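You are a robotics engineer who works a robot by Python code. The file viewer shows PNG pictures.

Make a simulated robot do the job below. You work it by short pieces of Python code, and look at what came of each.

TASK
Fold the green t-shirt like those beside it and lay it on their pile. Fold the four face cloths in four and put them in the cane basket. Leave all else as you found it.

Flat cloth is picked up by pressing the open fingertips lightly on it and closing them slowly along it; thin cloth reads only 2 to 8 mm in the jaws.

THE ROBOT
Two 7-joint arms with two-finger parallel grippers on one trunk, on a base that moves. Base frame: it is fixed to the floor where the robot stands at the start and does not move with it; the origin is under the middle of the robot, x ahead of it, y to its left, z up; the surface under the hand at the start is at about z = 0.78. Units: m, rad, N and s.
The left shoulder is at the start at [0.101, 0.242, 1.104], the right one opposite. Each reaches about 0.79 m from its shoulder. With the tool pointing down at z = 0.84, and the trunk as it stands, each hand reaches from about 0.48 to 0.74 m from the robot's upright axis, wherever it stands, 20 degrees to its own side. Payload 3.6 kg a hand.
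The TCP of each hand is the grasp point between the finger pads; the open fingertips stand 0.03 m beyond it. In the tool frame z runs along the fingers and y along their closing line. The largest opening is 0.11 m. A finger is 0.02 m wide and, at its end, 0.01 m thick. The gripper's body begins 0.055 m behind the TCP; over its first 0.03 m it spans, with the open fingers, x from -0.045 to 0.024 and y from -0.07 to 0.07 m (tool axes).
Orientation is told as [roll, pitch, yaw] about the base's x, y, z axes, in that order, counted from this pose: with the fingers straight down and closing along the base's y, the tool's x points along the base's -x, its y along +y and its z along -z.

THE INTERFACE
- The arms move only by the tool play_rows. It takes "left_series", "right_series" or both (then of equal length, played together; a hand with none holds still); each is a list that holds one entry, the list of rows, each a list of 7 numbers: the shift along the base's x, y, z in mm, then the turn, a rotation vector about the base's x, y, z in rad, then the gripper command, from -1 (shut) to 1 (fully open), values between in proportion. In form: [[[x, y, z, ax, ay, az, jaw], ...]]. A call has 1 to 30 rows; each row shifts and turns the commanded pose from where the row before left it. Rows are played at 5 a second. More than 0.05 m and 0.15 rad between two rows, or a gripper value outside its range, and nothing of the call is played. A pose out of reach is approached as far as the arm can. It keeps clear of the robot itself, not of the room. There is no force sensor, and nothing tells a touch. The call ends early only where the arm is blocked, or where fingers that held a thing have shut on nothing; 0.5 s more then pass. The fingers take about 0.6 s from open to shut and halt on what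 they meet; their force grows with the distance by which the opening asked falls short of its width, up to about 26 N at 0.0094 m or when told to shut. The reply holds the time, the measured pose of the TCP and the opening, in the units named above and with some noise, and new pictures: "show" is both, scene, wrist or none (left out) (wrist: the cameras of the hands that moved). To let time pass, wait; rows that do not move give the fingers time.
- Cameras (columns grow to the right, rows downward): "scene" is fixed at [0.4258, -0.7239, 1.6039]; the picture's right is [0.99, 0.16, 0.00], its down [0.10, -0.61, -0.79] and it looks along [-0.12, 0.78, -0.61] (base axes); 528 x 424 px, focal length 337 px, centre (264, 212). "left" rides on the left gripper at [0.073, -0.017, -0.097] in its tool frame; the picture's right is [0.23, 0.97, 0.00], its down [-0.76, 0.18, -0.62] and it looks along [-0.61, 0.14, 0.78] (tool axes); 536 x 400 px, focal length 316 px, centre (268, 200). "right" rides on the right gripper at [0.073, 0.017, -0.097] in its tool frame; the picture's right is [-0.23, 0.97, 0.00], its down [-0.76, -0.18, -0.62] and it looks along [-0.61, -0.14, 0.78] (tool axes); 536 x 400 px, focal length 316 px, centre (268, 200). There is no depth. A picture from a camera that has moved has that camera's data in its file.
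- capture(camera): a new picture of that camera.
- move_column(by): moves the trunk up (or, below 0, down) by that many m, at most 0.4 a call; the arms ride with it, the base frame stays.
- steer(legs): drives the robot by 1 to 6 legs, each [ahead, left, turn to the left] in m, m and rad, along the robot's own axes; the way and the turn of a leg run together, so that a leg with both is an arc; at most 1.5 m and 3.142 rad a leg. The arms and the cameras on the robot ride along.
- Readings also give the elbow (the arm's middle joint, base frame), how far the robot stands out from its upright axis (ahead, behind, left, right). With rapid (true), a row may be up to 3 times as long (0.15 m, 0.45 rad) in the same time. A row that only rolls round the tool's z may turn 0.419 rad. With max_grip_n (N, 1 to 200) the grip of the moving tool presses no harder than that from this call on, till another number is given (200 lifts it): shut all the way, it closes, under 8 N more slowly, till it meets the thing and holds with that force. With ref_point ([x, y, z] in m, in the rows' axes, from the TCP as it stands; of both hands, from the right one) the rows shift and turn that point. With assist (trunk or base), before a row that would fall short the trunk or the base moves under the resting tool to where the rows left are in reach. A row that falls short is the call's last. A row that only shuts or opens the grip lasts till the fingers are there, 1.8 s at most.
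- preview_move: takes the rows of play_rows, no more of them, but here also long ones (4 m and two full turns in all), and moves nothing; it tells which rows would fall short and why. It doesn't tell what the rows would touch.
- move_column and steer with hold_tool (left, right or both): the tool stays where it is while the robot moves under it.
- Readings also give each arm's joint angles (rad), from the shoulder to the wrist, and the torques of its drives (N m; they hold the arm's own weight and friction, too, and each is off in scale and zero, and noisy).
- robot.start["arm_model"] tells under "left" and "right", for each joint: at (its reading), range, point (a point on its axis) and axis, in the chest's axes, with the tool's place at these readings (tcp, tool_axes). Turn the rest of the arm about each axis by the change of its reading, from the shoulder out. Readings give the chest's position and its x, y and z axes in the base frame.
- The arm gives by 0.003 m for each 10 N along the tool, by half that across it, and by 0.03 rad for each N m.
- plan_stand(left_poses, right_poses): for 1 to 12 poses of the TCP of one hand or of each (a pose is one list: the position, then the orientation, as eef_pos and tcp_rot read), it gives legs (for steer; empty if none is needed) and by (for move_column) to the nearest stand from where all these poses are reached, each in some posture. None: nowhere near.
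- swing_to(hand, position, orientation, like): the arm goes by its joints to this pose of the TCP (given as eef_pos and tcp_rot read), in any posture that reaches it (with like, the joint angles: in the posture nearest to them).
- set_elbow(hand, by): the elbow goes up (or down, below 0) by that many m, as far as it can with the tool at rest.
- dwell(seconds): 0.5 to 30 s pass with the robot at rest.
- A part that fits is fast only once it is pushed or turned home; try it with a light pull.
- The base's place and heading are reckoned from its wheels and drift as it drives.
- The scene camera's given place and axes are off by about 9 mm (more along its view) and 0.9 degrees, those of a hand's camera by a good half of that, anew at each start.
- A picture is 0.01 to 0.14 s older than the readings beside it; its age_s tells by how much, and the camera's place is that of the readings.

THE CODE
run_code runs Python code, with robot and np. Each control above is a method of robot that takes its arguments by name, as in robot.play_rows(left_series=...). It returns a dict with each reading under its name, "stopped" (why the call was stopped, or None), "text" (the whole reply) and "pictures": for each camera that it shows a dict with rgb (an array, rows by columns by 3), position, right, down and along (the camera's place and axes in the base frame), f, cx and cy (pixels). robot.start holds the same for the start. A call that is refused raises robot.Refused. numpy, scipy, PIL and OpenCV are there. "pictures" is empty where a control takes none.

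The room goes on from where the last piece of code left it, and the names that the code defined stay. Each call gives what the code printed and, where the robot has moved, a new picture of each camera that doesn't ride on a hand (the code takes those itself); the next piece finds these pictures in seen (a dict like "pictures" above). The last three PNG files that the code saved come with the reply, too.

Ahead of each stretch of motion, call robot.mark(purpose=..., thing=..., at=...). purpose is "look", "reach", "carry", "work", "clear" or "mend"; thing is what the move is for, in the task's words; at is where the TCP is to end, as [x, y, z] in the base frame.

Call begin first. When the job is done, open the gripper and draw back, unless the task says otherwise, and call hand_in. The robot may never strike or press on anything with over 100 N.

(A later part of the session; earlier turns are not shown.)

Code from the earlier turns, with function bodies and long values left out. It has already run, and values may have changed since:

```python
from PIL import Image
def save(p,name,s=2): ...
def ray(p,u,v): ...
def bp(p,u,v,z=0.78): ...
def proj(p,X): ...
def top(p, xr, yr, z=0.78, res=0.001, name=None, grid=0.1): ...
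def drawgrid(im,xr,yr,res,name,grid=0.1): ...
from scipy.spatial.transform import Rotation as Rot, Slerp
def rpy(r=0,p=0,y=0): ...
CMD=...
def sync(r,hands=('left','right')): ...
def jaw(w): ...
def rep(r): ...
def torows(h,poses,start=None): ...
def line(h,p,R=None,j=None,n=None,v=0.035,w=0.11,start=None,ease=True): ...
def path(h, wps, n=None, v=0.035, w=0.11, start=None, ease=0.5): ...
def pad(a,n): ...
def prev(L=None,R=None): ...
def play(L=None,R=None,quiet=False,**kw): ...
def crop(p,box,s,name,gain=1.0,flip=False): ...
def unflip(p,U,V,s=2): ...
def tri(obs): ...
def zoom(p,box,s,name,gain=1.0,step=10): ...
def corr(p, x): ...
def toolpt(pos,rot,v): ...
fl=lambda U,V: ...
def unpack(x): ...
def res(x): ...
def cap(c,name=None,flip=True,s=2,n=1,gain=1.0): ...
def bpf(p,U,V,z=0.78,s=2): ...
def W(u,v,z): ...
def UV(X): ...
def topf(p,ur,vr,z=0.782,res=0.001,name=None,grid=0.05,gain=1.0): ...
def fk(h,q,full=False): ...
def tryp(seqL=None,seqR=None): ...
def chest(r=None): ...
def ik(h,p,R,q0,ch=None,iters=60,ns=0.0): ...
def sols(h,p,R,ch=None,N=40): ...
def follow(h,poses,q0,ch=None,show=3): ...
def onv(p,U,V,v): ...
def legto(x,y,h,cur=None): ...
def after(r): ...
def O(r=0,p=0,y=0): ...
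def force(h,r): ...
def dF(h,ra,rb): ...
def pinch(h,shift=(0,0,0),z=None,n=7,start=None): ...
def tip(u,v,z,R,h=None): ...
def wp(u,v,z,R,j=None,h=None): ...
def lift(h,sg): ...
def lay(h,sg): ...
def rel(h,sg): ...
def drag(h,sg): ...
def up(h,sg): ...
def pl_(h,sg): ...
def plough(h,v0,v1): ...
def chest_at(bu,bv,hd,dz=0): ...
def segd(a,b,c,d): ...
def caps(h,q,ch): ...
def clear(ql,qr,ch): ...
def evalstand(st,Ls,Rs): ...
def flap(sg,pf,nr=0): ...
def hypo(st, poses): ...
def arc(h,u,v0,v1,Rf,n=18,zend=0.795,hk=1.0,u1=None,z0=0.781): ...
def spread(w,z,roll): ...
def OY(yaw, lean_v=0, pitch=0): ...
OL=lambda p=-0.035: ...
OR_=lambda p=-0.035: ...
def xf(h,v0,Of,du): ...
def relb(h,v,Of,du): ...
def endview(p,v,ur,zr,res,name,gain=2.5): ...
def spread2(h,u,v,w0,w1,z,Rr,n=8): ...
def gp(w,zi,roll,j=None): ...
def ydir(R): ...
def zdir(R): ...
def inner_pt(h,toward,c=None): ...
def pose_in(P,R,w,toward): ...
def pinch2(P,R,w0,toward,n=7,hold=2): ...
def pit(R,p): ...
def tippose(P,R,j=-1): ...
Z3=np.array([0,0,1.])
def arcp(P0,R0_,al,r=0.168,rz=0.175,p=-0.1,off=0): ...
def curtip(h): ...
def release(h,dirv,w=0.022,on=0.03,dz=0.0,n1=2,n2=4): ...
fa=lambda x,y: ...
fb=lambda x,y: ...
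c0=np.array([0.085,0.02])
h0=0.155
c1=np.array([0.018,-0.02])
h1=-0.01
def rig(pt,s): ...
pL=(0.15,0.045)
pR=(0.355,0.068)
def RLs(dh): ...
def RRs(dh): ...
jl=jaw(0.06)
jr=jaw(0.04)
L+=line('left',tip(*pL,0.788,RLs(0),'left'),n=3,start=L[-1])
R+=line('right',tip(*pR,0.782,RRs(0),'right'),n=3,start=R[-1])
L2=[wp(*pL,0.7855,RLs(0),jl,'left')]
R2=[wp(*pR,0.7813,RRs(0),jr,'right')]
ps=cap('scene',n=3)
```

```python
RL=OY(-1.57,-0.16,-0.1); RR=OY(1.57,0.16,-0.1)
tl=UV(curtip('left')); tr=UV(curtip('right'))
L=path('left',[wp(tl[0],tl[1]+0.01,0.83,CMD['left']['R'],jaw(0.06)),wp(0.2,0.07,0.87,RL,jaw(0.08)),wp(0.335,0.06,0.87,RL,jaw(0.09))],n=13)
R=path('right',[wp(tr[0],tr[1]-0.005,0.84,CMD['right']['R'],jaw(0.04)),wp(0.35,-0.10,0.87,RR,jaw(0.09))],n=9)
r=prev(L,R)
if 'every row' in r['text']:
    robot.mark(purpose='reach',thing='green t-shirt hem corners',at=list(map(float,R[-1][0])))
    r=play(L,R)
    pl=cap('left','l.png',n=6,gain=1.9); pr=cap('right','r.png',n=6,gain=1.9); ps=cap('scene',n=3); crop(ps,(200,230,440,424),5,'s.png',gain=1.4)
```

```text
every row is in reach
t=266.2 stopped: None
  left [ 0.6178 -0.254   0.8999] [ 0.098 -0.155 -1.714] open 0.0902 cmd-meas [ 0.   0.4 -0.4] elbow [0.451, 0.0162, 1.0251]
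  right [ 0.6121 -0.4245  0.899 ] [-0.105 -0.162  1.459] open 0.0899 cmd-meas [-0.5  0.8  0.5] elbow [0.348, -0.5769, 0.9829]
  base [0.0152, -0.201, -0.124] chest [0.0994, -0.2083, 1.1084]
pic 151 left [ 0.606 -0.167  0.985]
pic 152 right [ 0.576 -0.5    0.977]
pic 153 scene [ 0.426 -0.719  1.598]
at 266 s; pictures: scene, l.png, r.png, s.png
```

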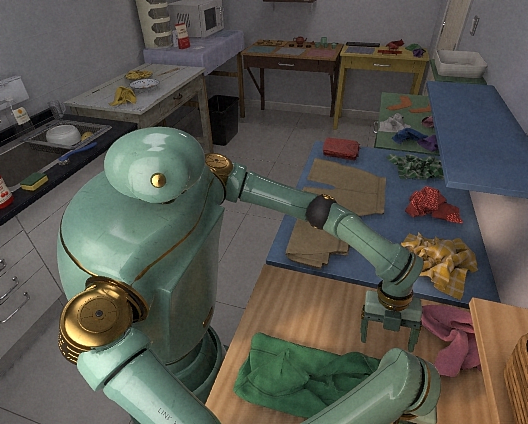

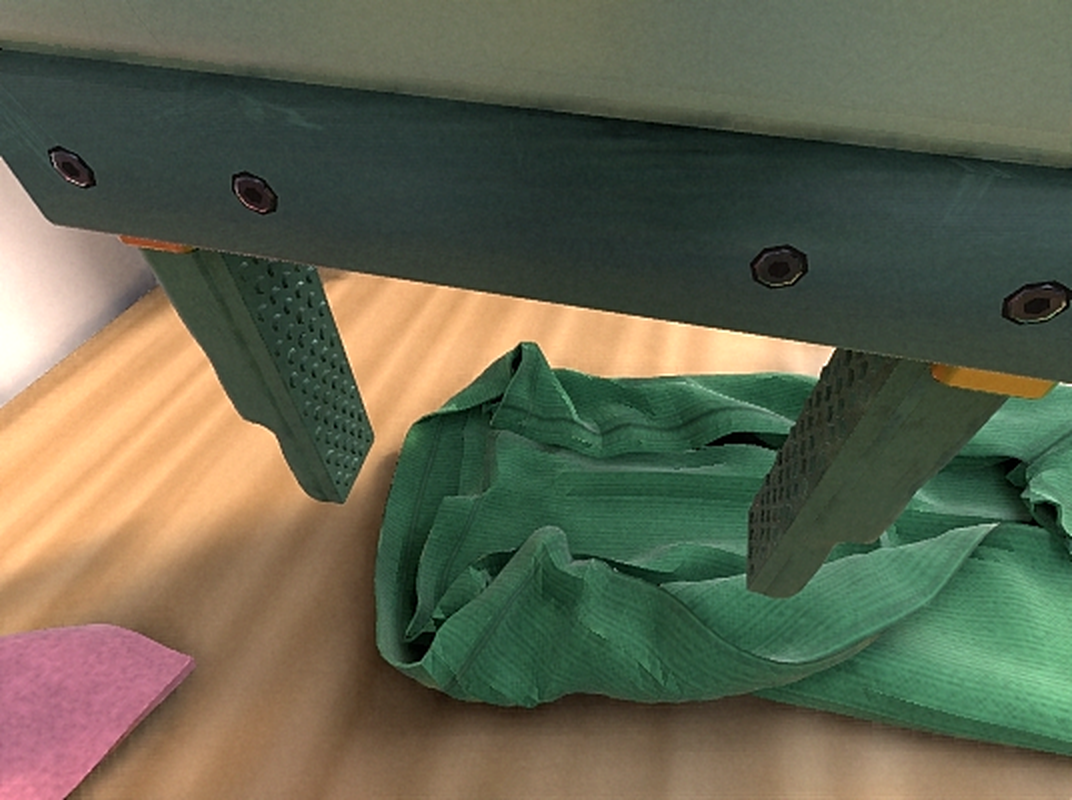

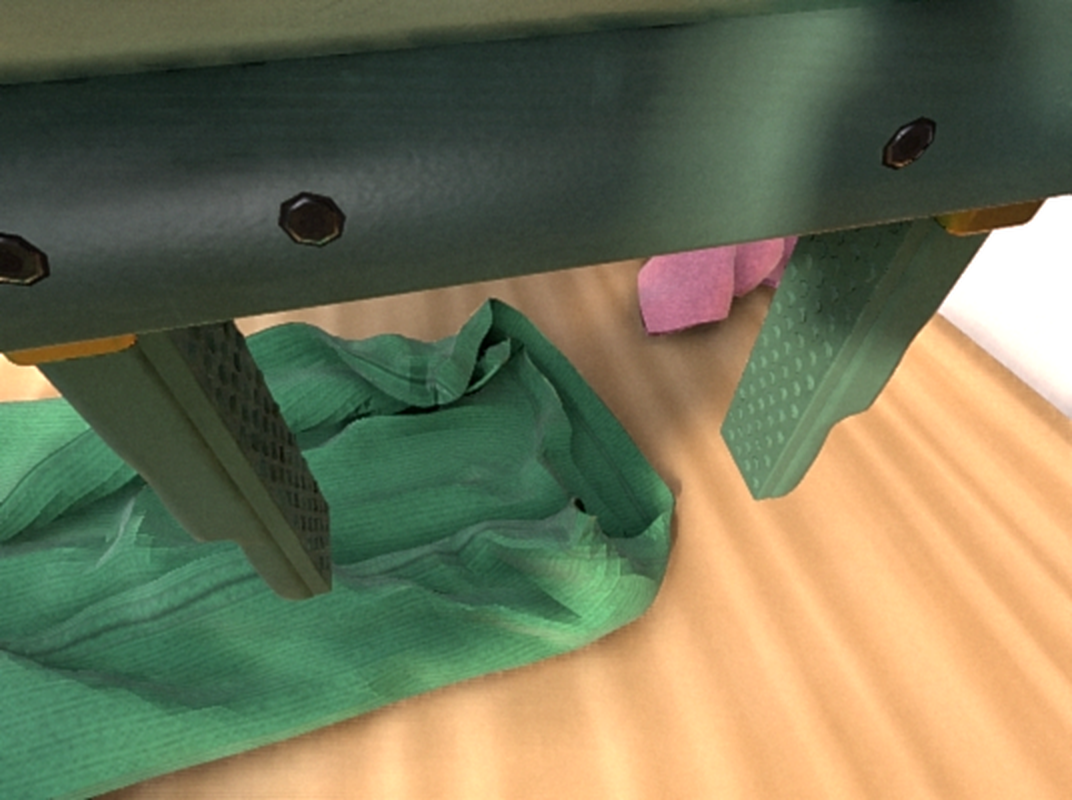

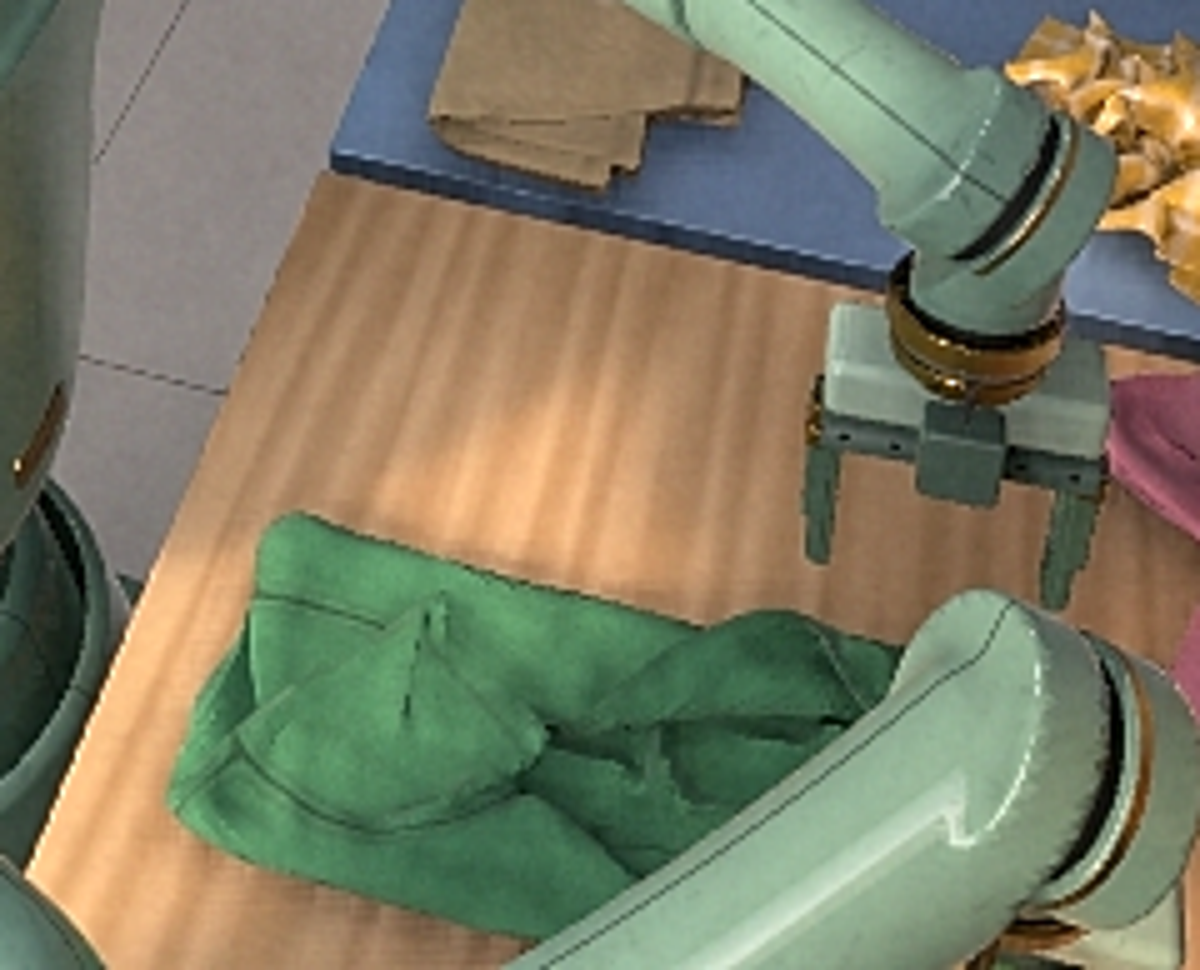

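```python
crop(pl,(536-420,400-365,536-175,400-160),5,'a.png',gain=2.4,flip=True)
crop(pr,(536-350,400-345,536-105,400-140),5,'b.png',gain=2.2,flip=True)
def epi(p1,U,V,p2,zs=(0.78,0.79,0.80,0.81,0.82,0.83)):
    for z in zs:
        X=bpf(p1,U,V,z); q=proj(p2,X)[0]; print('   z',z,UV(X)[:2].round(3),((536-q[0])*2).round(),((400-q[1])*2).round())
for nm,U,V in [('Lc',548,532),('Lpk',410,665),('Rc',497,422),('Rpk',527,345),('ridge',790,662)]:
    print(nm); epi(pl,U,V,pr)
```

```text
Lc
   z 0.78 [0.351 0.   ] 472.0 463.0
   z 0.79 [0.349 0.008] 465.0 435.0
   z 0.8 [0.347 0.015] 457.0 406.0
   z 0.81 [0.345 0.022] 450.0 378.0
   z 0.82 [0.343 0.03 ] 442.0 349.0
   z 0.83 [0.341 0.037] 434.0 319.0
Lpk
   z 0.78 [0.385 0.063] 520.0 367.0
   z 0.79 [0.381 0.067] 512.0 347.0
   z 0.8 [0.378 0.071] 504.0 326.0
   z 0.81 [0.374 0.075] 496.0 305.0
   z 0.82 [0.37 0.08] 487.0 283.0
   z 0.83 [0.367 0.084] 478.0 261.0
Rc
   z 0.78 [ 0.388 -0.058] 596.0 563.0
   z 0.79 [ 0.384 -0.048] 582.0 526.0
   z 0.8 [ 0.38  -0.038] 567.0 489.0
   z 0.81 [ 0.377 -0.028] 553.0 453.0
   z 0.82 [ 0.373 -0.018] 538.0 416.0
   z 0.83 [ 0.369 -0.007] 524.0 379.0
Rpk
   z 0.78 [ 0.388 -0.12 ] 659.0 736.0
   z 0.79 [ 0.384 -0.107] 637.0 680.0
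   z 0.8 [ 0.38  -0.094] 616.0 626.0
   z 0.81 [ 0.377 -0.081] 596.0 573.0
   z 0.82 [ 0.373 -0.068] 576.0 521.0
   z 0.83 [ 0.369 -0.055] 556.0 471.0
ridge
   z 0.78 [0.262 0.037] 259.0 428.0
   z 0.79 [0.264 0.043] 260.0 402.0
   z 0.8 [0.267 0.048] 262.0 376.0
   z 0.81 [0.269 0.054] 264.0 349.0
   z 0.82 [0.271 0.059] 266.0 322.0
   z 0.83 [0.274 0.065] 268.0 295.0
at 266 s; pictures: a.png, b.png
```

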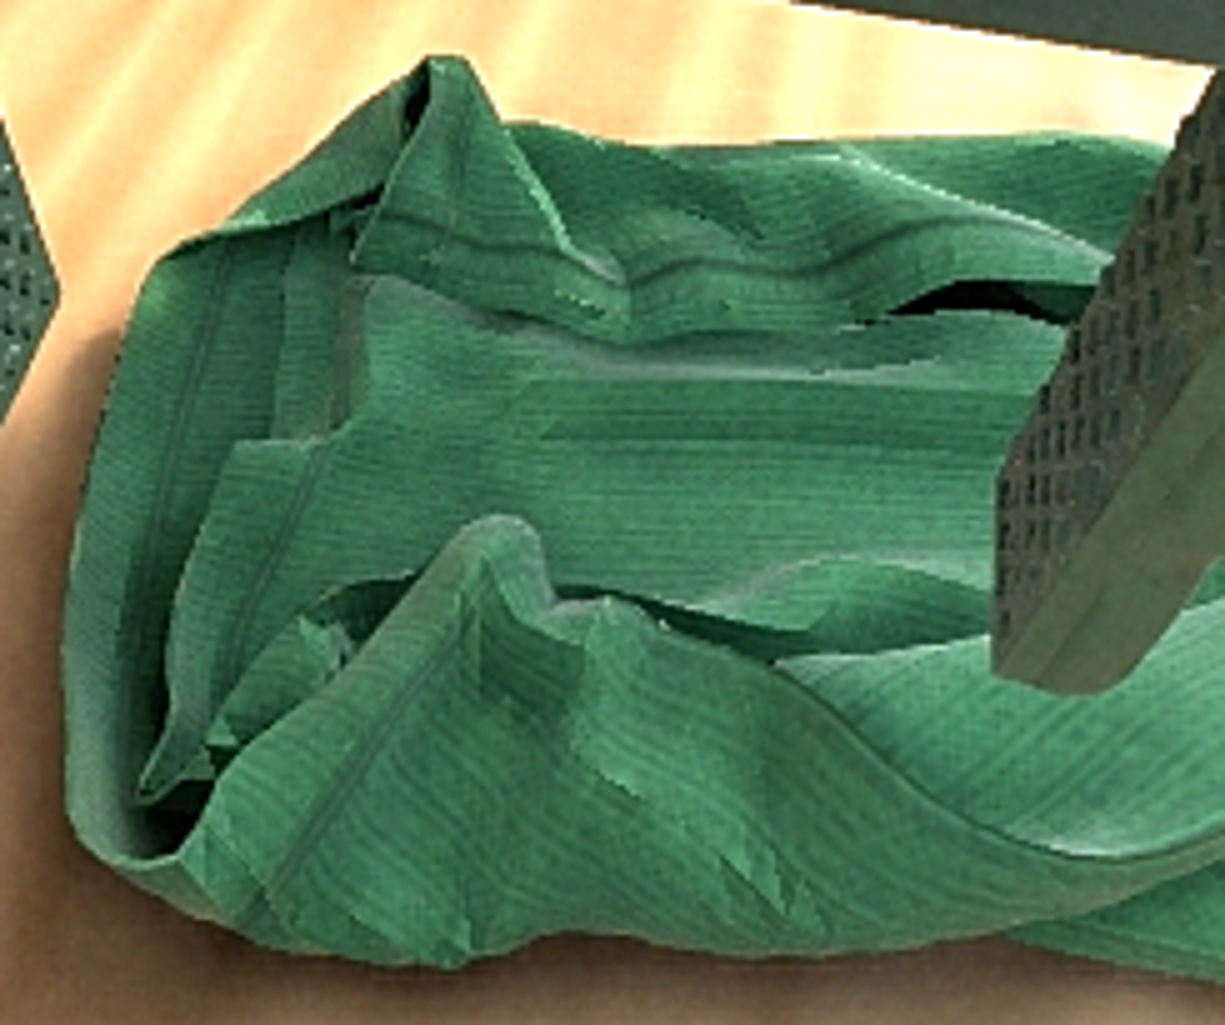

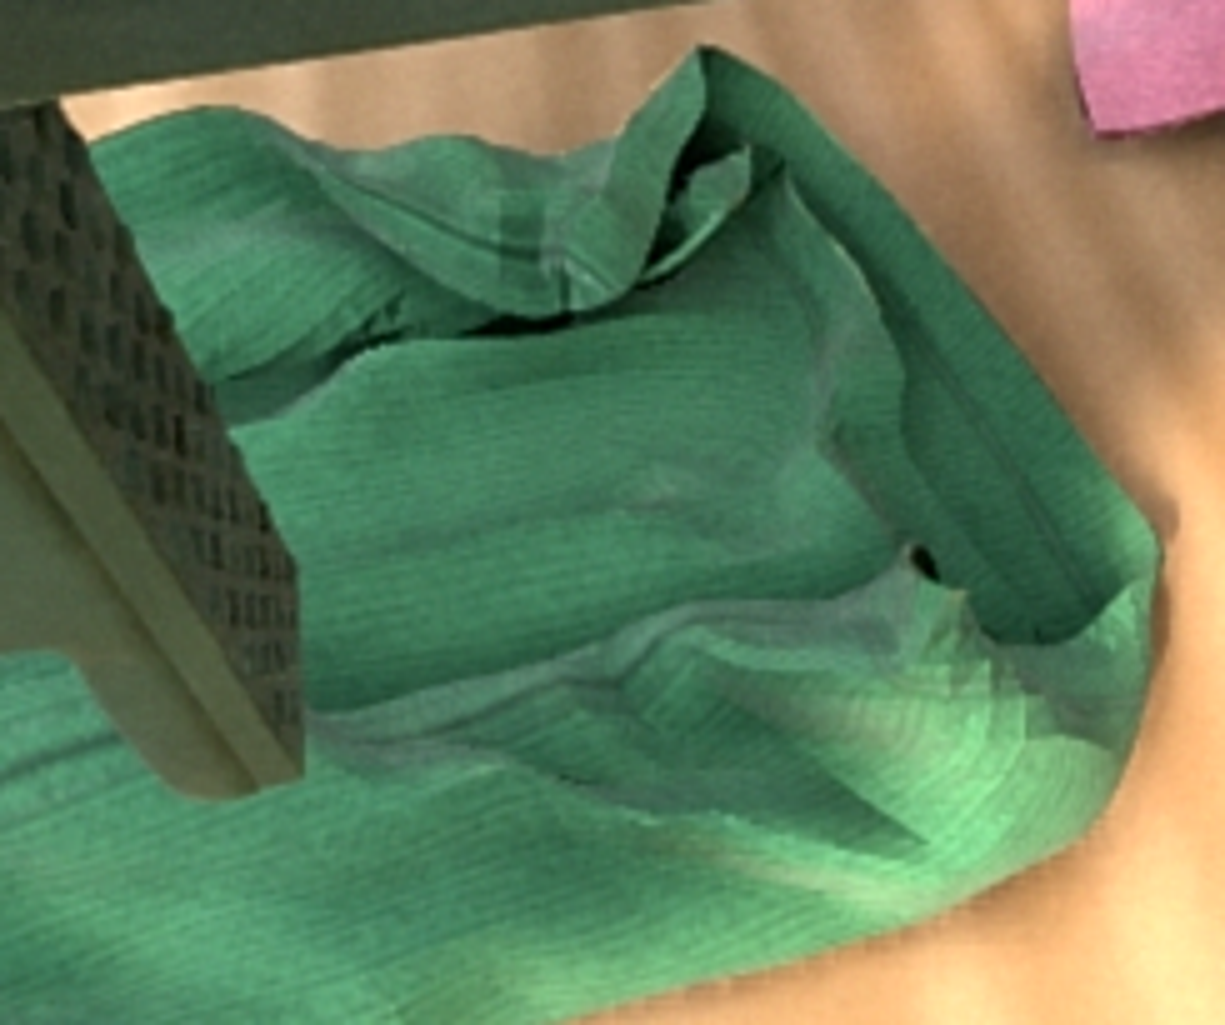

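```python
U3=W(1,0,0)-W(0,0,0); V3=W(0,1,0)-W(0,0,0)
RL=OY(-1.57,-0.36,-0.1); RR=OY(1.57,0.36,-0.1)
cl=(0.343,0.027); cr=(0.369,-0.060); op=0.038
L=path('left',[wp(cl[0],cl[1]+0.012,0.83,RL,jaw(op),'left'),wp(*cl,0.789,RL,jaw(op),'left')],n=8)
R=path('right',[wp(cr[0],cr[1]-0.012,0.835,RR,jaw(op),'right'),wp(*cr,0.790,RR,jaw(op),'right')],n=8)
RLb=OY(-1.57,-0.38,-0.25); RRb=OY(1.57,0.38,-0.25)
L2=path('left',[wp(0.38,0.022,0.81,RLb,-1,'left'),wp(0.425,0.015,0.79,RLb,-1,'left')],n=8,start=L[-1])
R2=path('right',[wp(0.395,-0.058,0.81,RRb,-1,'right'),wp(0.425,-0.057,0.79,RRb,-1,'right')],n=8,start=R[-1])
r=prev(L+L2,R+R2)
```

```text
every row is in reach
at 266 s; pictures: scene
```

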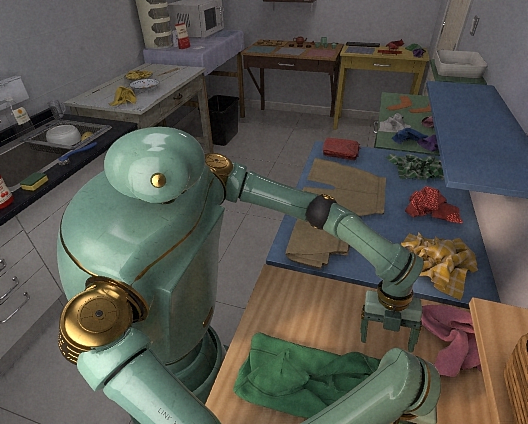

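```python
robot.mark(purpose='reach',thing='green t-shirt flap corners',at=list(map(float,R[-1][0])))
r=play(L,R)
pl=cap('left','l.png',n=6,gain=1.9); pr=cap('right','r.png',n=6,gain=1.9)
```

```text
t=268.1 stopped: None
  left [ 0.6226 -0.2819  0.8176] [ 0.105 -0.358 -1.735] open 0.0383 cmd-meas [-0.1  0.3 -1.1] elbow [0.429, 0.0079, 0.9662]
  right [ 0.6356 -0.393   0.8197] [-0.106 -0.359  1.485] open 0.0381 cmd-meas [-0.8  0.8  0.5] elbow [0.3391, -0.5428, 0.94]
  base [0.0152, -0.201, -0.124] chest [0.0992, -0.2082, 1.1085]
pic 154 left [ 0.615 -0.18   0.884]
pic 155 right [ 0.601 -0.483  0.881]
at 268 s; pictures: scene, l.png, r.png
```

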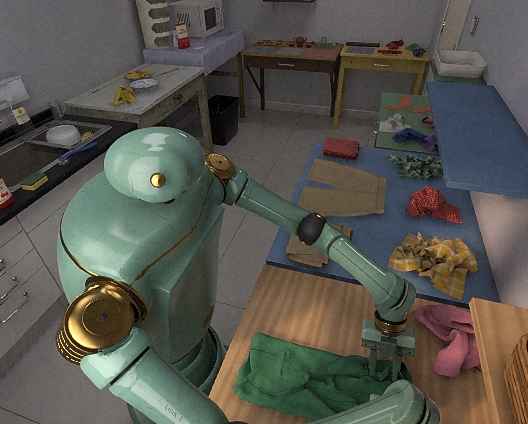

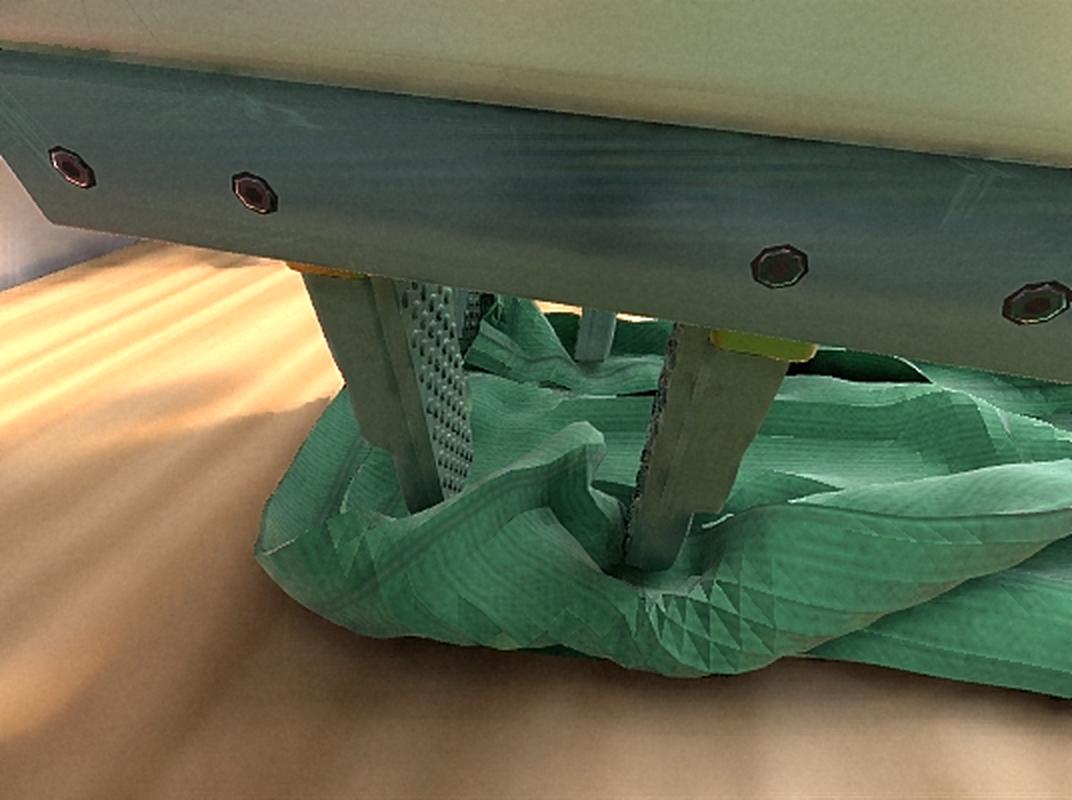

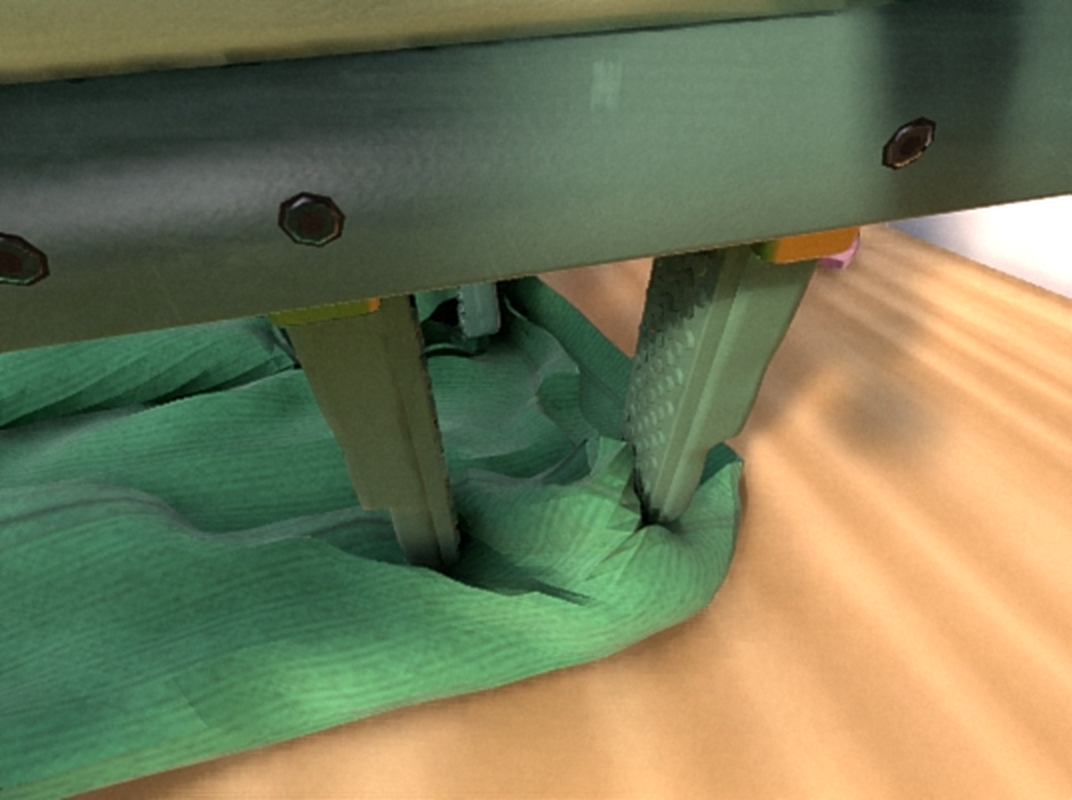

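```python
L=pinch('left',shift=U3*0.003+Z3*0.006,n=4); R=pinch('right',shift=U3*0.012+Z3*0.004,n=4)
robot.mark(purpose='work',thing='green t-shirt flap corners',at=list(map(float,R[-1][0])))
r=play(L,R)
pl=cap('left','l.png',n=4,gain=1.9); pr=cap('right','r.png',n=4,gain=1.9)
```

```text
t=269.8 stopped: None
  left [ 0.6255 -0.2828  0.8223] [ 0.105 -0.356 -1.735] open 0.003 cmd-meas [0.  0.8 0.2] elbow [0.43, 0.005, 0.97]
  right [ 0.6477 -0.3944  0.8243] [-0.108 -0.358  1.486] open 0.0034 cmd-meas [-1.   0.7 -0.1] elbow [0.347, -0.536, 0.9489]
  base [0.0152, -0.201, -0.124] chest [0.0994, -0.2083, 1.1084]
pic 156 left [ 0.618 -0.181  0.889]
pic 157 right [ 0.613 -0.485  0.886]
at 270 s; pictures: scene, l.png, r.png
```

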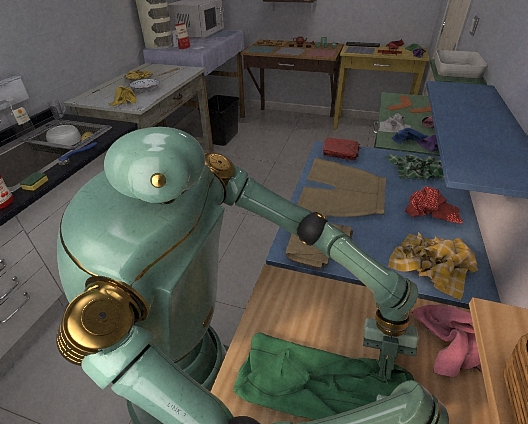

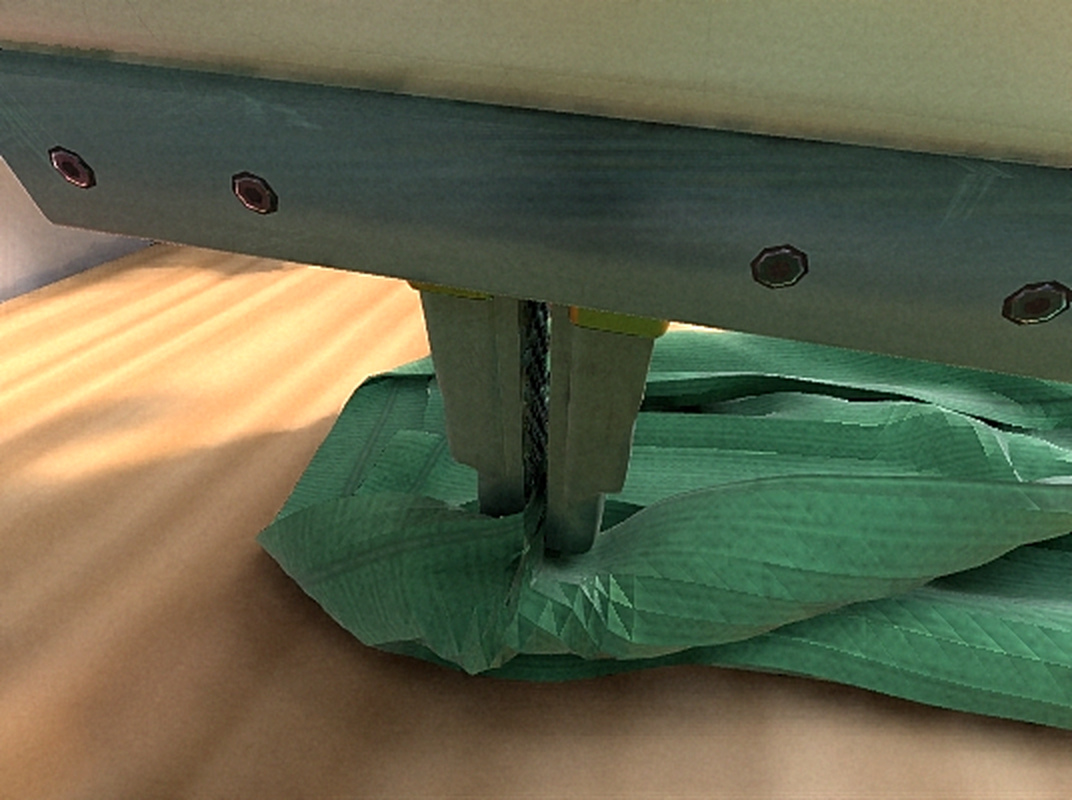

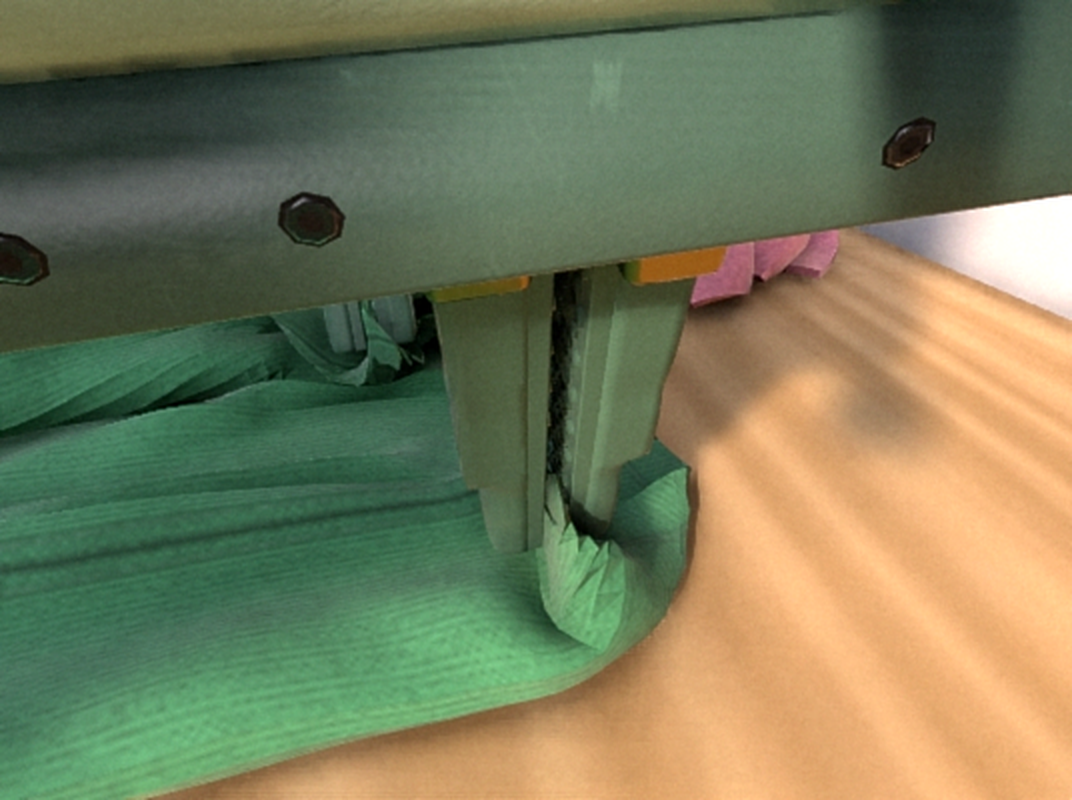

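```python
RLb=OY(-1.57,-0.38,-0.15); RRb=OY(1.57,0.38,-0.15)
L2=path('left',[wp(0.37,0.022,0.808,RLb,-1,'left'),wp(0.395,0.012,0.797,RLb,-1,'left')],n=6)
R2=path('right',[wp(0.387,-0.058,0.802,RRb,-1,'right'),wp(0.394,-0.055,0.797,RRb,-1,'right')],n=6)
r=prev(L2,R2)
if 'every row' in r['text']:
    robot.mark(purpose='work',thing='green t-shirt flaps: straighten',at=list(map(float,R2[-1][0])))
    r=play(L2,R2)
    pl=cap('left','l.png',n=4,gain=1.9); pr=cap('right','r.png',n=4,gain=1.9); ps=cap('scene',n=3); crop(ps,(200,230,440,424),5,'s.png',gain=1.4)
```

```text
every row is in reach
t=271.5 stopped: None
  left [ 0.6709 -0.3031  0.8234] [ 0.163 -0.375 -1.757] open 0.003 cmd-meas [0.1 0.8 0.7] elbow [0.433, -0.0409, 0.9949]
  right [ 0.6593 -0.391   0.8266] [-0.161 -0.372  1.503] open 0.0034 cmd-meas [-0.4  0.3  0.2] elbow [0.349, -0.532, 0.9509]
  base [0.0152, -0.201, -0.124] chest [0.0994, -0.2083, 1.1084]
pic 158 left [ 0.66  -0.199  0.886]
pic 159 right [ 0.622 -0.482  0.885]
pic 160 scene [ 0.426 -0.719  1.598]
at 271 s; pictures: scene, l.png, r.png, s.png
```

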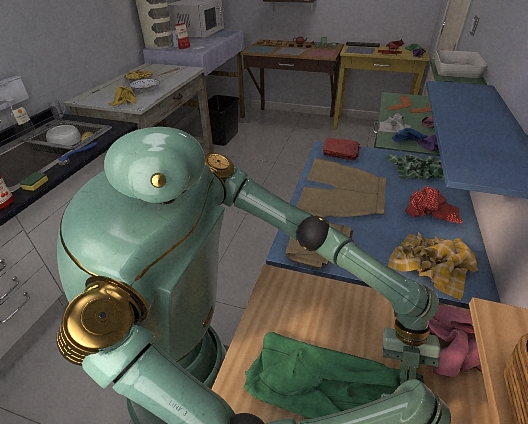

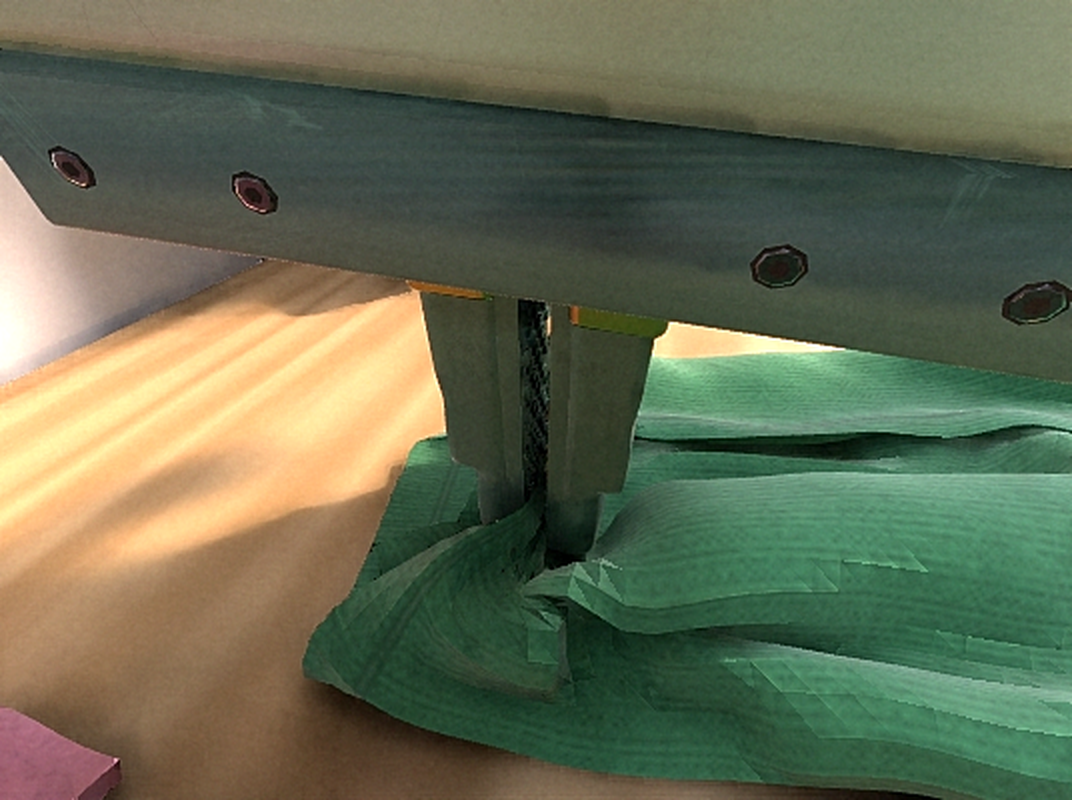

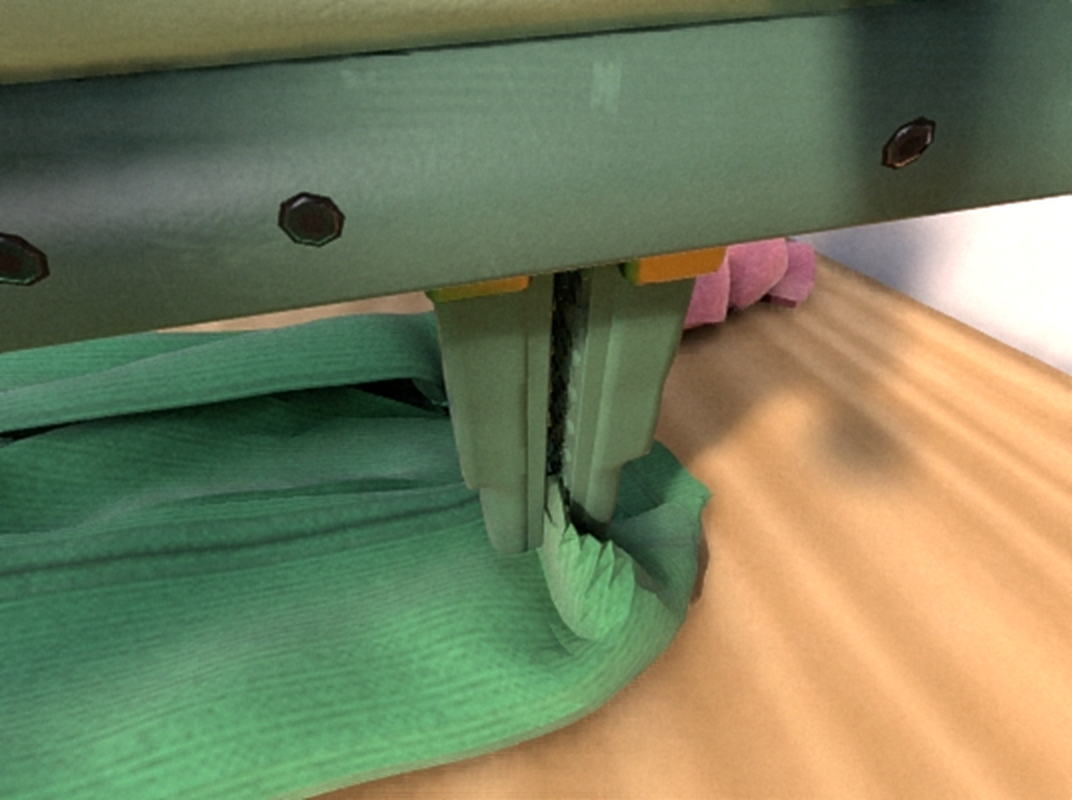

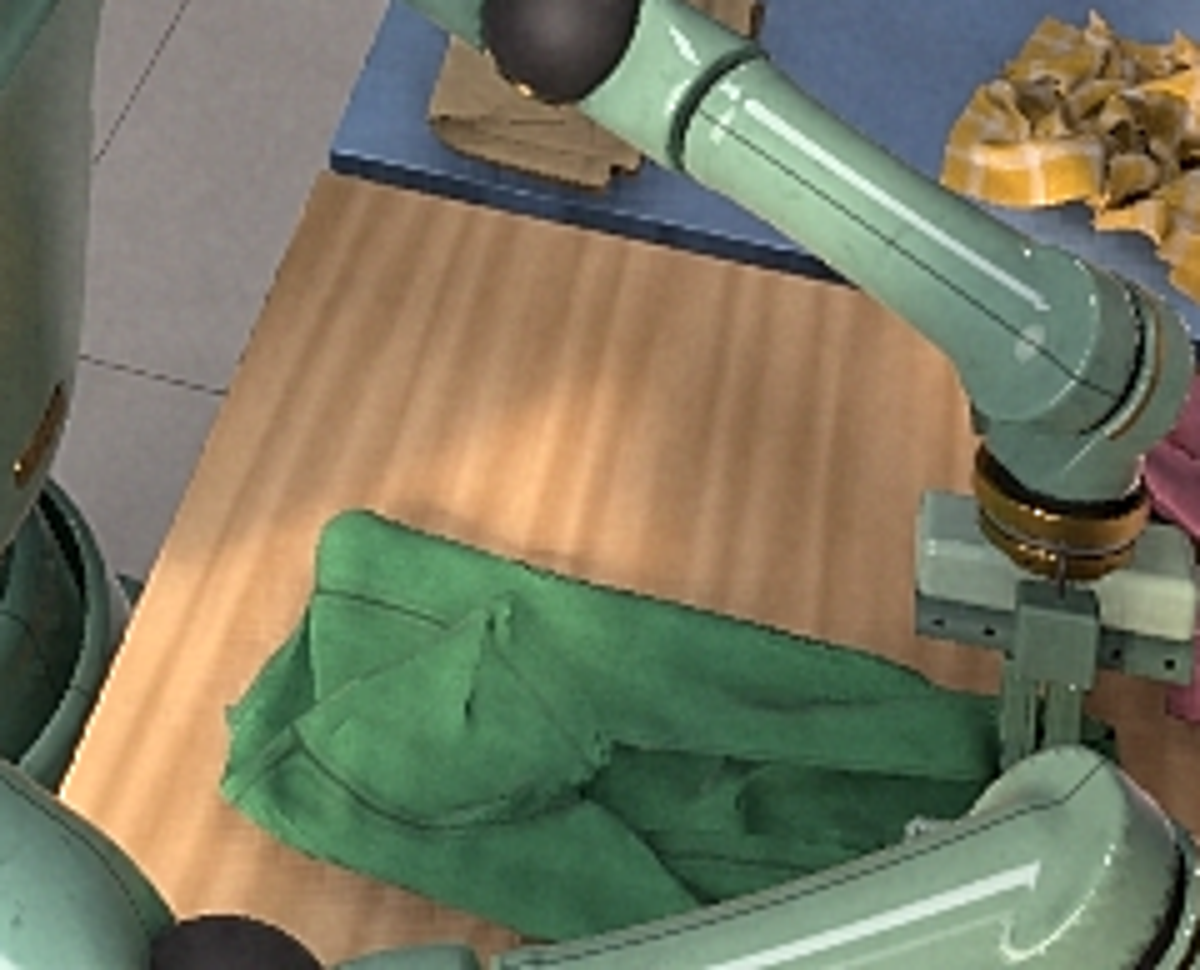

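```python
L=release('left',U3,w=0.025,on=0.04,dz=-0.005); R=release('right',U3,w=0.025,on=0.04,dz=-0.005)
RLv=OY(-1.57,-0.16,0); RRv=OY(1.57,0.16,0)
L+=path('left',[wp(0.44,0.03,0.835,RLb,jaw(0.04)),wp(0.27,0.12,0.91,RLv,jaw(0.11))],n=10,start=L[-1])
R+=path('right',[wp(0.44,-0.075,0.835,RRb,jaw(0.04)),wp(0.27,-0.17,0.91,RRv,jaw(0.11))],n=10,start=R[-1])
r=prev(L,R)
if 'every row' in r['text']:
    robot.mark(purpose='clear',thing='green t-shirt flap corners',at=list(map(float,R[-1][0])))
    r=play(L,R)
    pl=cap('left','l.png',n=4,gain=1.7); pr=cap('right','r.png',n=4,gain=1.7); ps=cap('scene',n=3); crop(ps,(200,230,440,424),5,'s.png',gain=1.4)
```

```text
left hand would fall short: row 4, 5, 6 (row 4: the arm is stretched; short by 0.005 m and 0.0 rad; another posture of the arm reaches the last pose; with assist the robot looks for a place from which the rows are in reach)
at 271 s; pictures: scene
```

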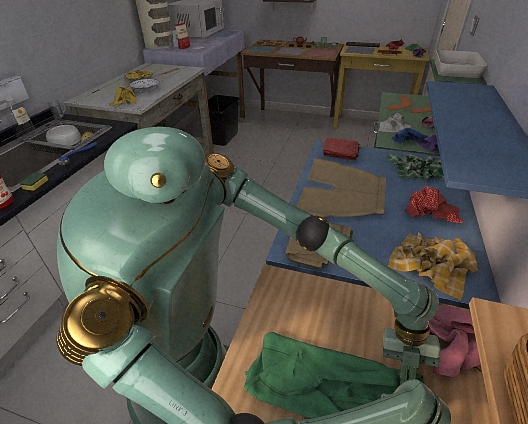

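```python
def release2(h,dirv,R1,w=0.022,on=0.03,dz=0.0,n1=2,n2=4):
    P=curtip(h); R_=CMD[h]['R']; out=[]; sl=Slerp([0,1],Rot.concatenate([R_,R1]))
    for i in range(1,n1+1): out.append(pose_in(P+Z3*dz*i/n1,sl(i/(n1+n2)),0.004+(w-0.004)*i/n1,-dirv))
    for i in range(1,n2+1): out.append(pose_in(P+Z3*dz+dirv*on*i/n2,sl((n1+i)/(n1+n2)),w,-dirv))
    return out
RLc=OY(-1.57,-0.38,-0.42); RRc=OY(1.57,0.38,-0.42)
L=release2('left',U3,RLc,w=0.022,on=0.04,dz=-0.004); R=release2('right',U3,RRc,w=0.022,on=0.04,dz=-0.004)
L+=path('left',[wp(0.44,0.03,0.835,RLc,jaw(0.04)),wp(0.27,0.12,0.91,RLv,jaw(0.11))],n=10,start=L[-1])
R+=path('right',[wp(0.44,-0.075,0.835,RRc,jaw(0.04)),wp(0.27,-0.17,0.91,RRv,jaw(0.11))],n=10,start=R[-1])
r=prev(L,R)
if 'every row' in r['text']:
    robot.mark(purpose='clear',thing='green t-shirt flap corners',at=list(map(float,R[-1][0])))
    r=play(L,R)
    pl=cap('left','l.png',n=4,gain=1.7); pr=cap('right','r.png',n=4,gain=1.7); ps=cap('scene',n=3); crop(ps,(200,230,440,424),5,'s.png',gain=1.4)
```

```text
every row is in reach
t=275.1 stopped: None
  left [ 0.5634 -0.1867  0.9393] [ 0.    -0.161 -1.695] open 0.1095 cmd-meas [0.4 0.3 0.3] elbow [0.4501, 0.0951, 1.0461]
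  right [ 0.5267 -0.4843  0.9393] [-0.002 -0.161  1.449] open 0.11 cmd-meas [-0.3  0.7  0.3] elbow [0.2997, -0.666, 1.019]
  base [0.0152, -0.201, -0.124] chest [0.1001, -0.2084, 1.1069]
pic 161 left [ 0.56  -0.1    1.026]
pic 162 right [ 0.5   -0.561  1.02 ]
pic 163 scene [ 0.426 -0.719  1.598]
at 275 s; pictures: scene, l.png, r.png, s.png
```

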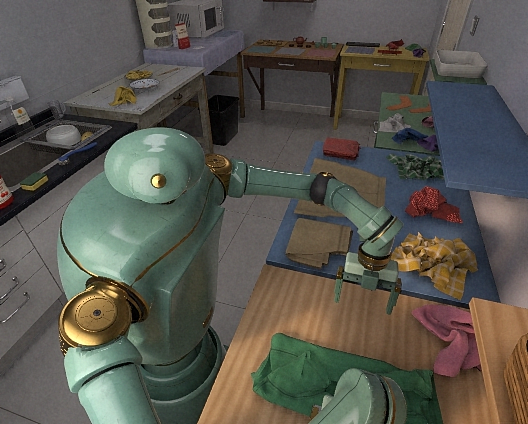

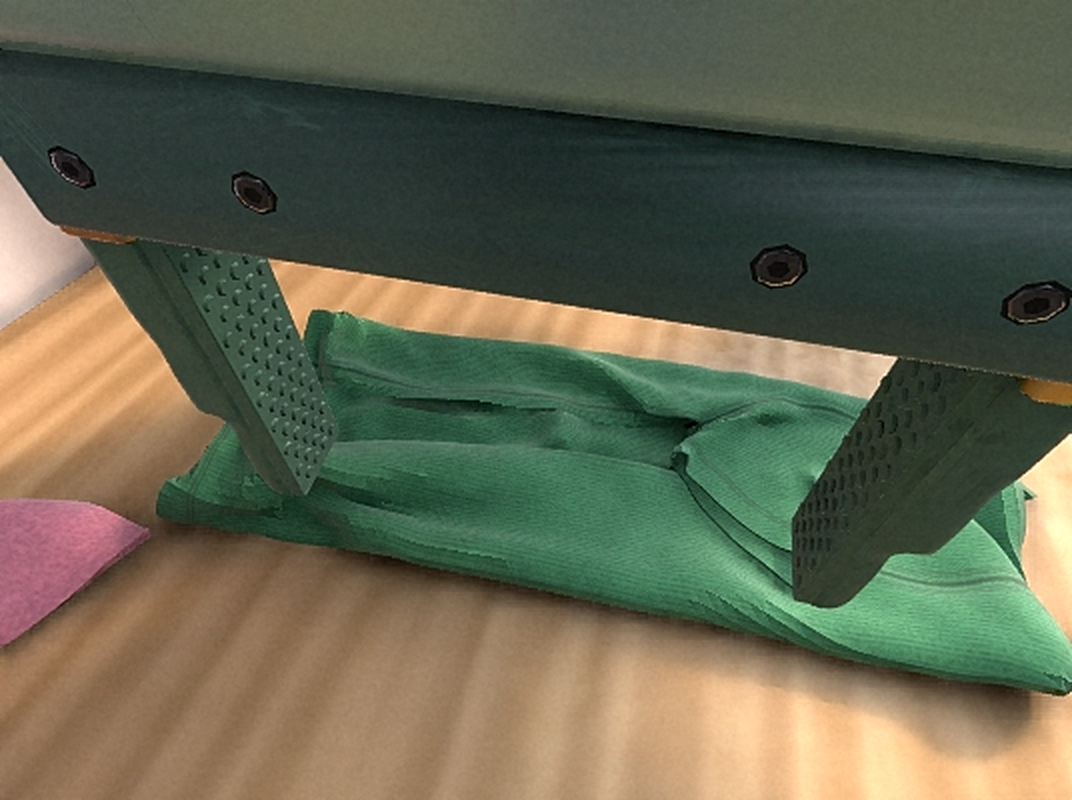

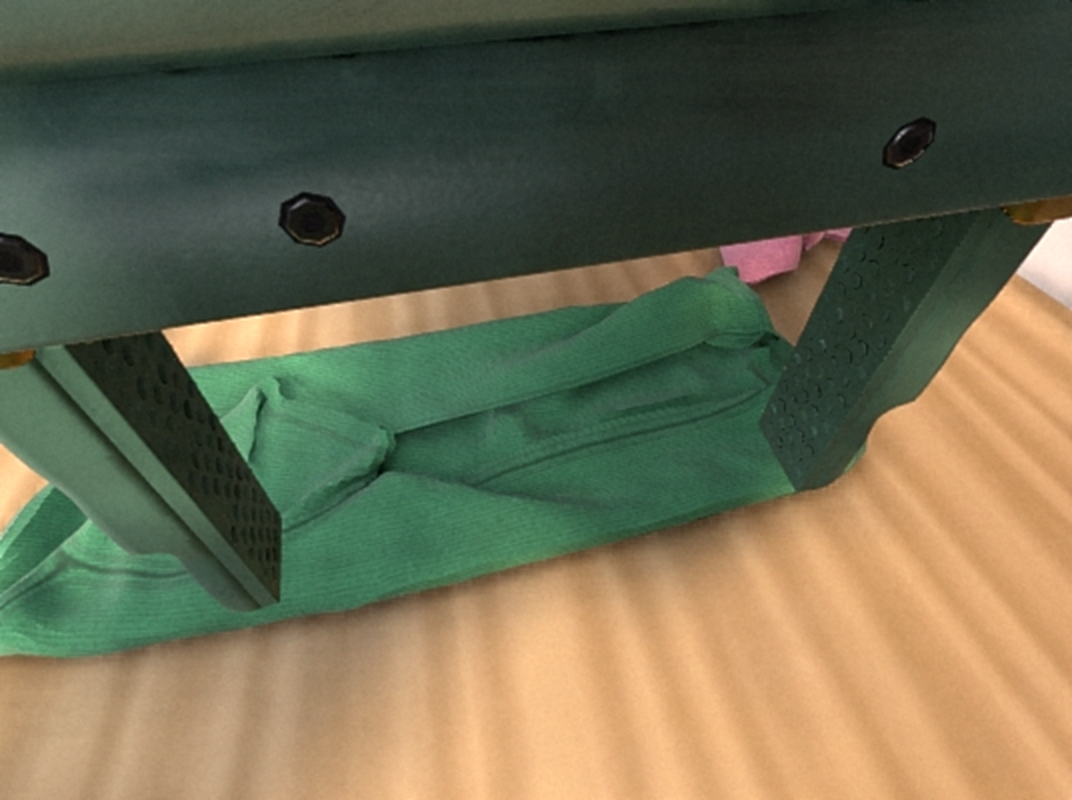

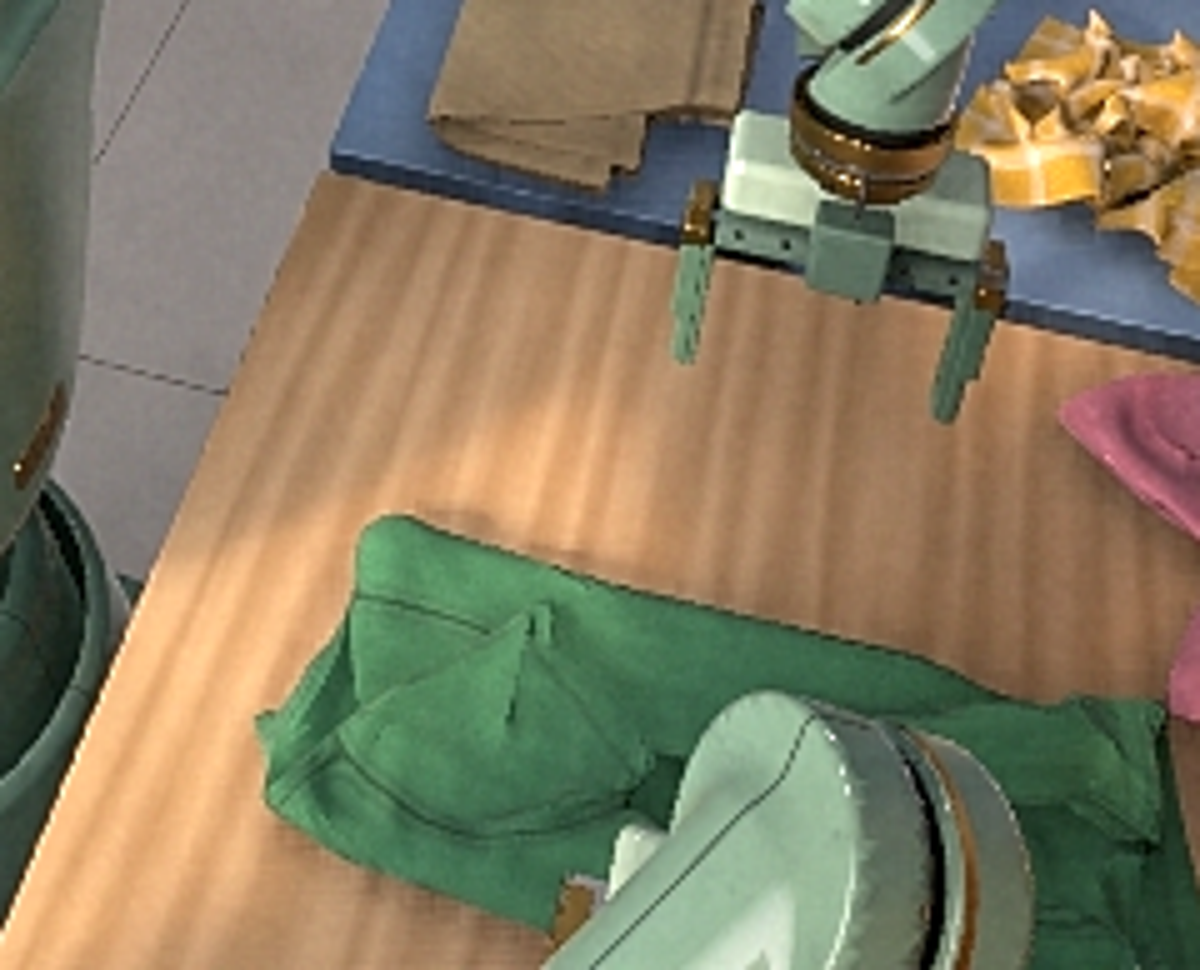

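```python
pl=cap('left',n=8); pr=cap('right',n=8); ps=cap('scene',n=6)
ims=[]
for p,g in ((pl,2.2),(pr,2.0),(ps,1.8)):
    topf(p,(0.0,0.52),(-0.15,0.13),z=0.787,res=0.00055,name='/tmp/t.png',grid=0.02,gain=g); ims.append(Image.open('/tmp/t.png').copy())
im=Image.new('RGB',(sum(i.width for i in ims),ims[0].height)); x=0
for i in ims: im.paste(i,(x,0)); x+=i.width
im.save('c.png')
```

```text
pic 164 left [ 0.56  -0.1    1.026]
pic 165 right [ 0.5   -0.561  1.02 ]
pic 166 scene [ 0.426 -0.719  1.598]
at 275 s; pictures: t.png, c.png
```

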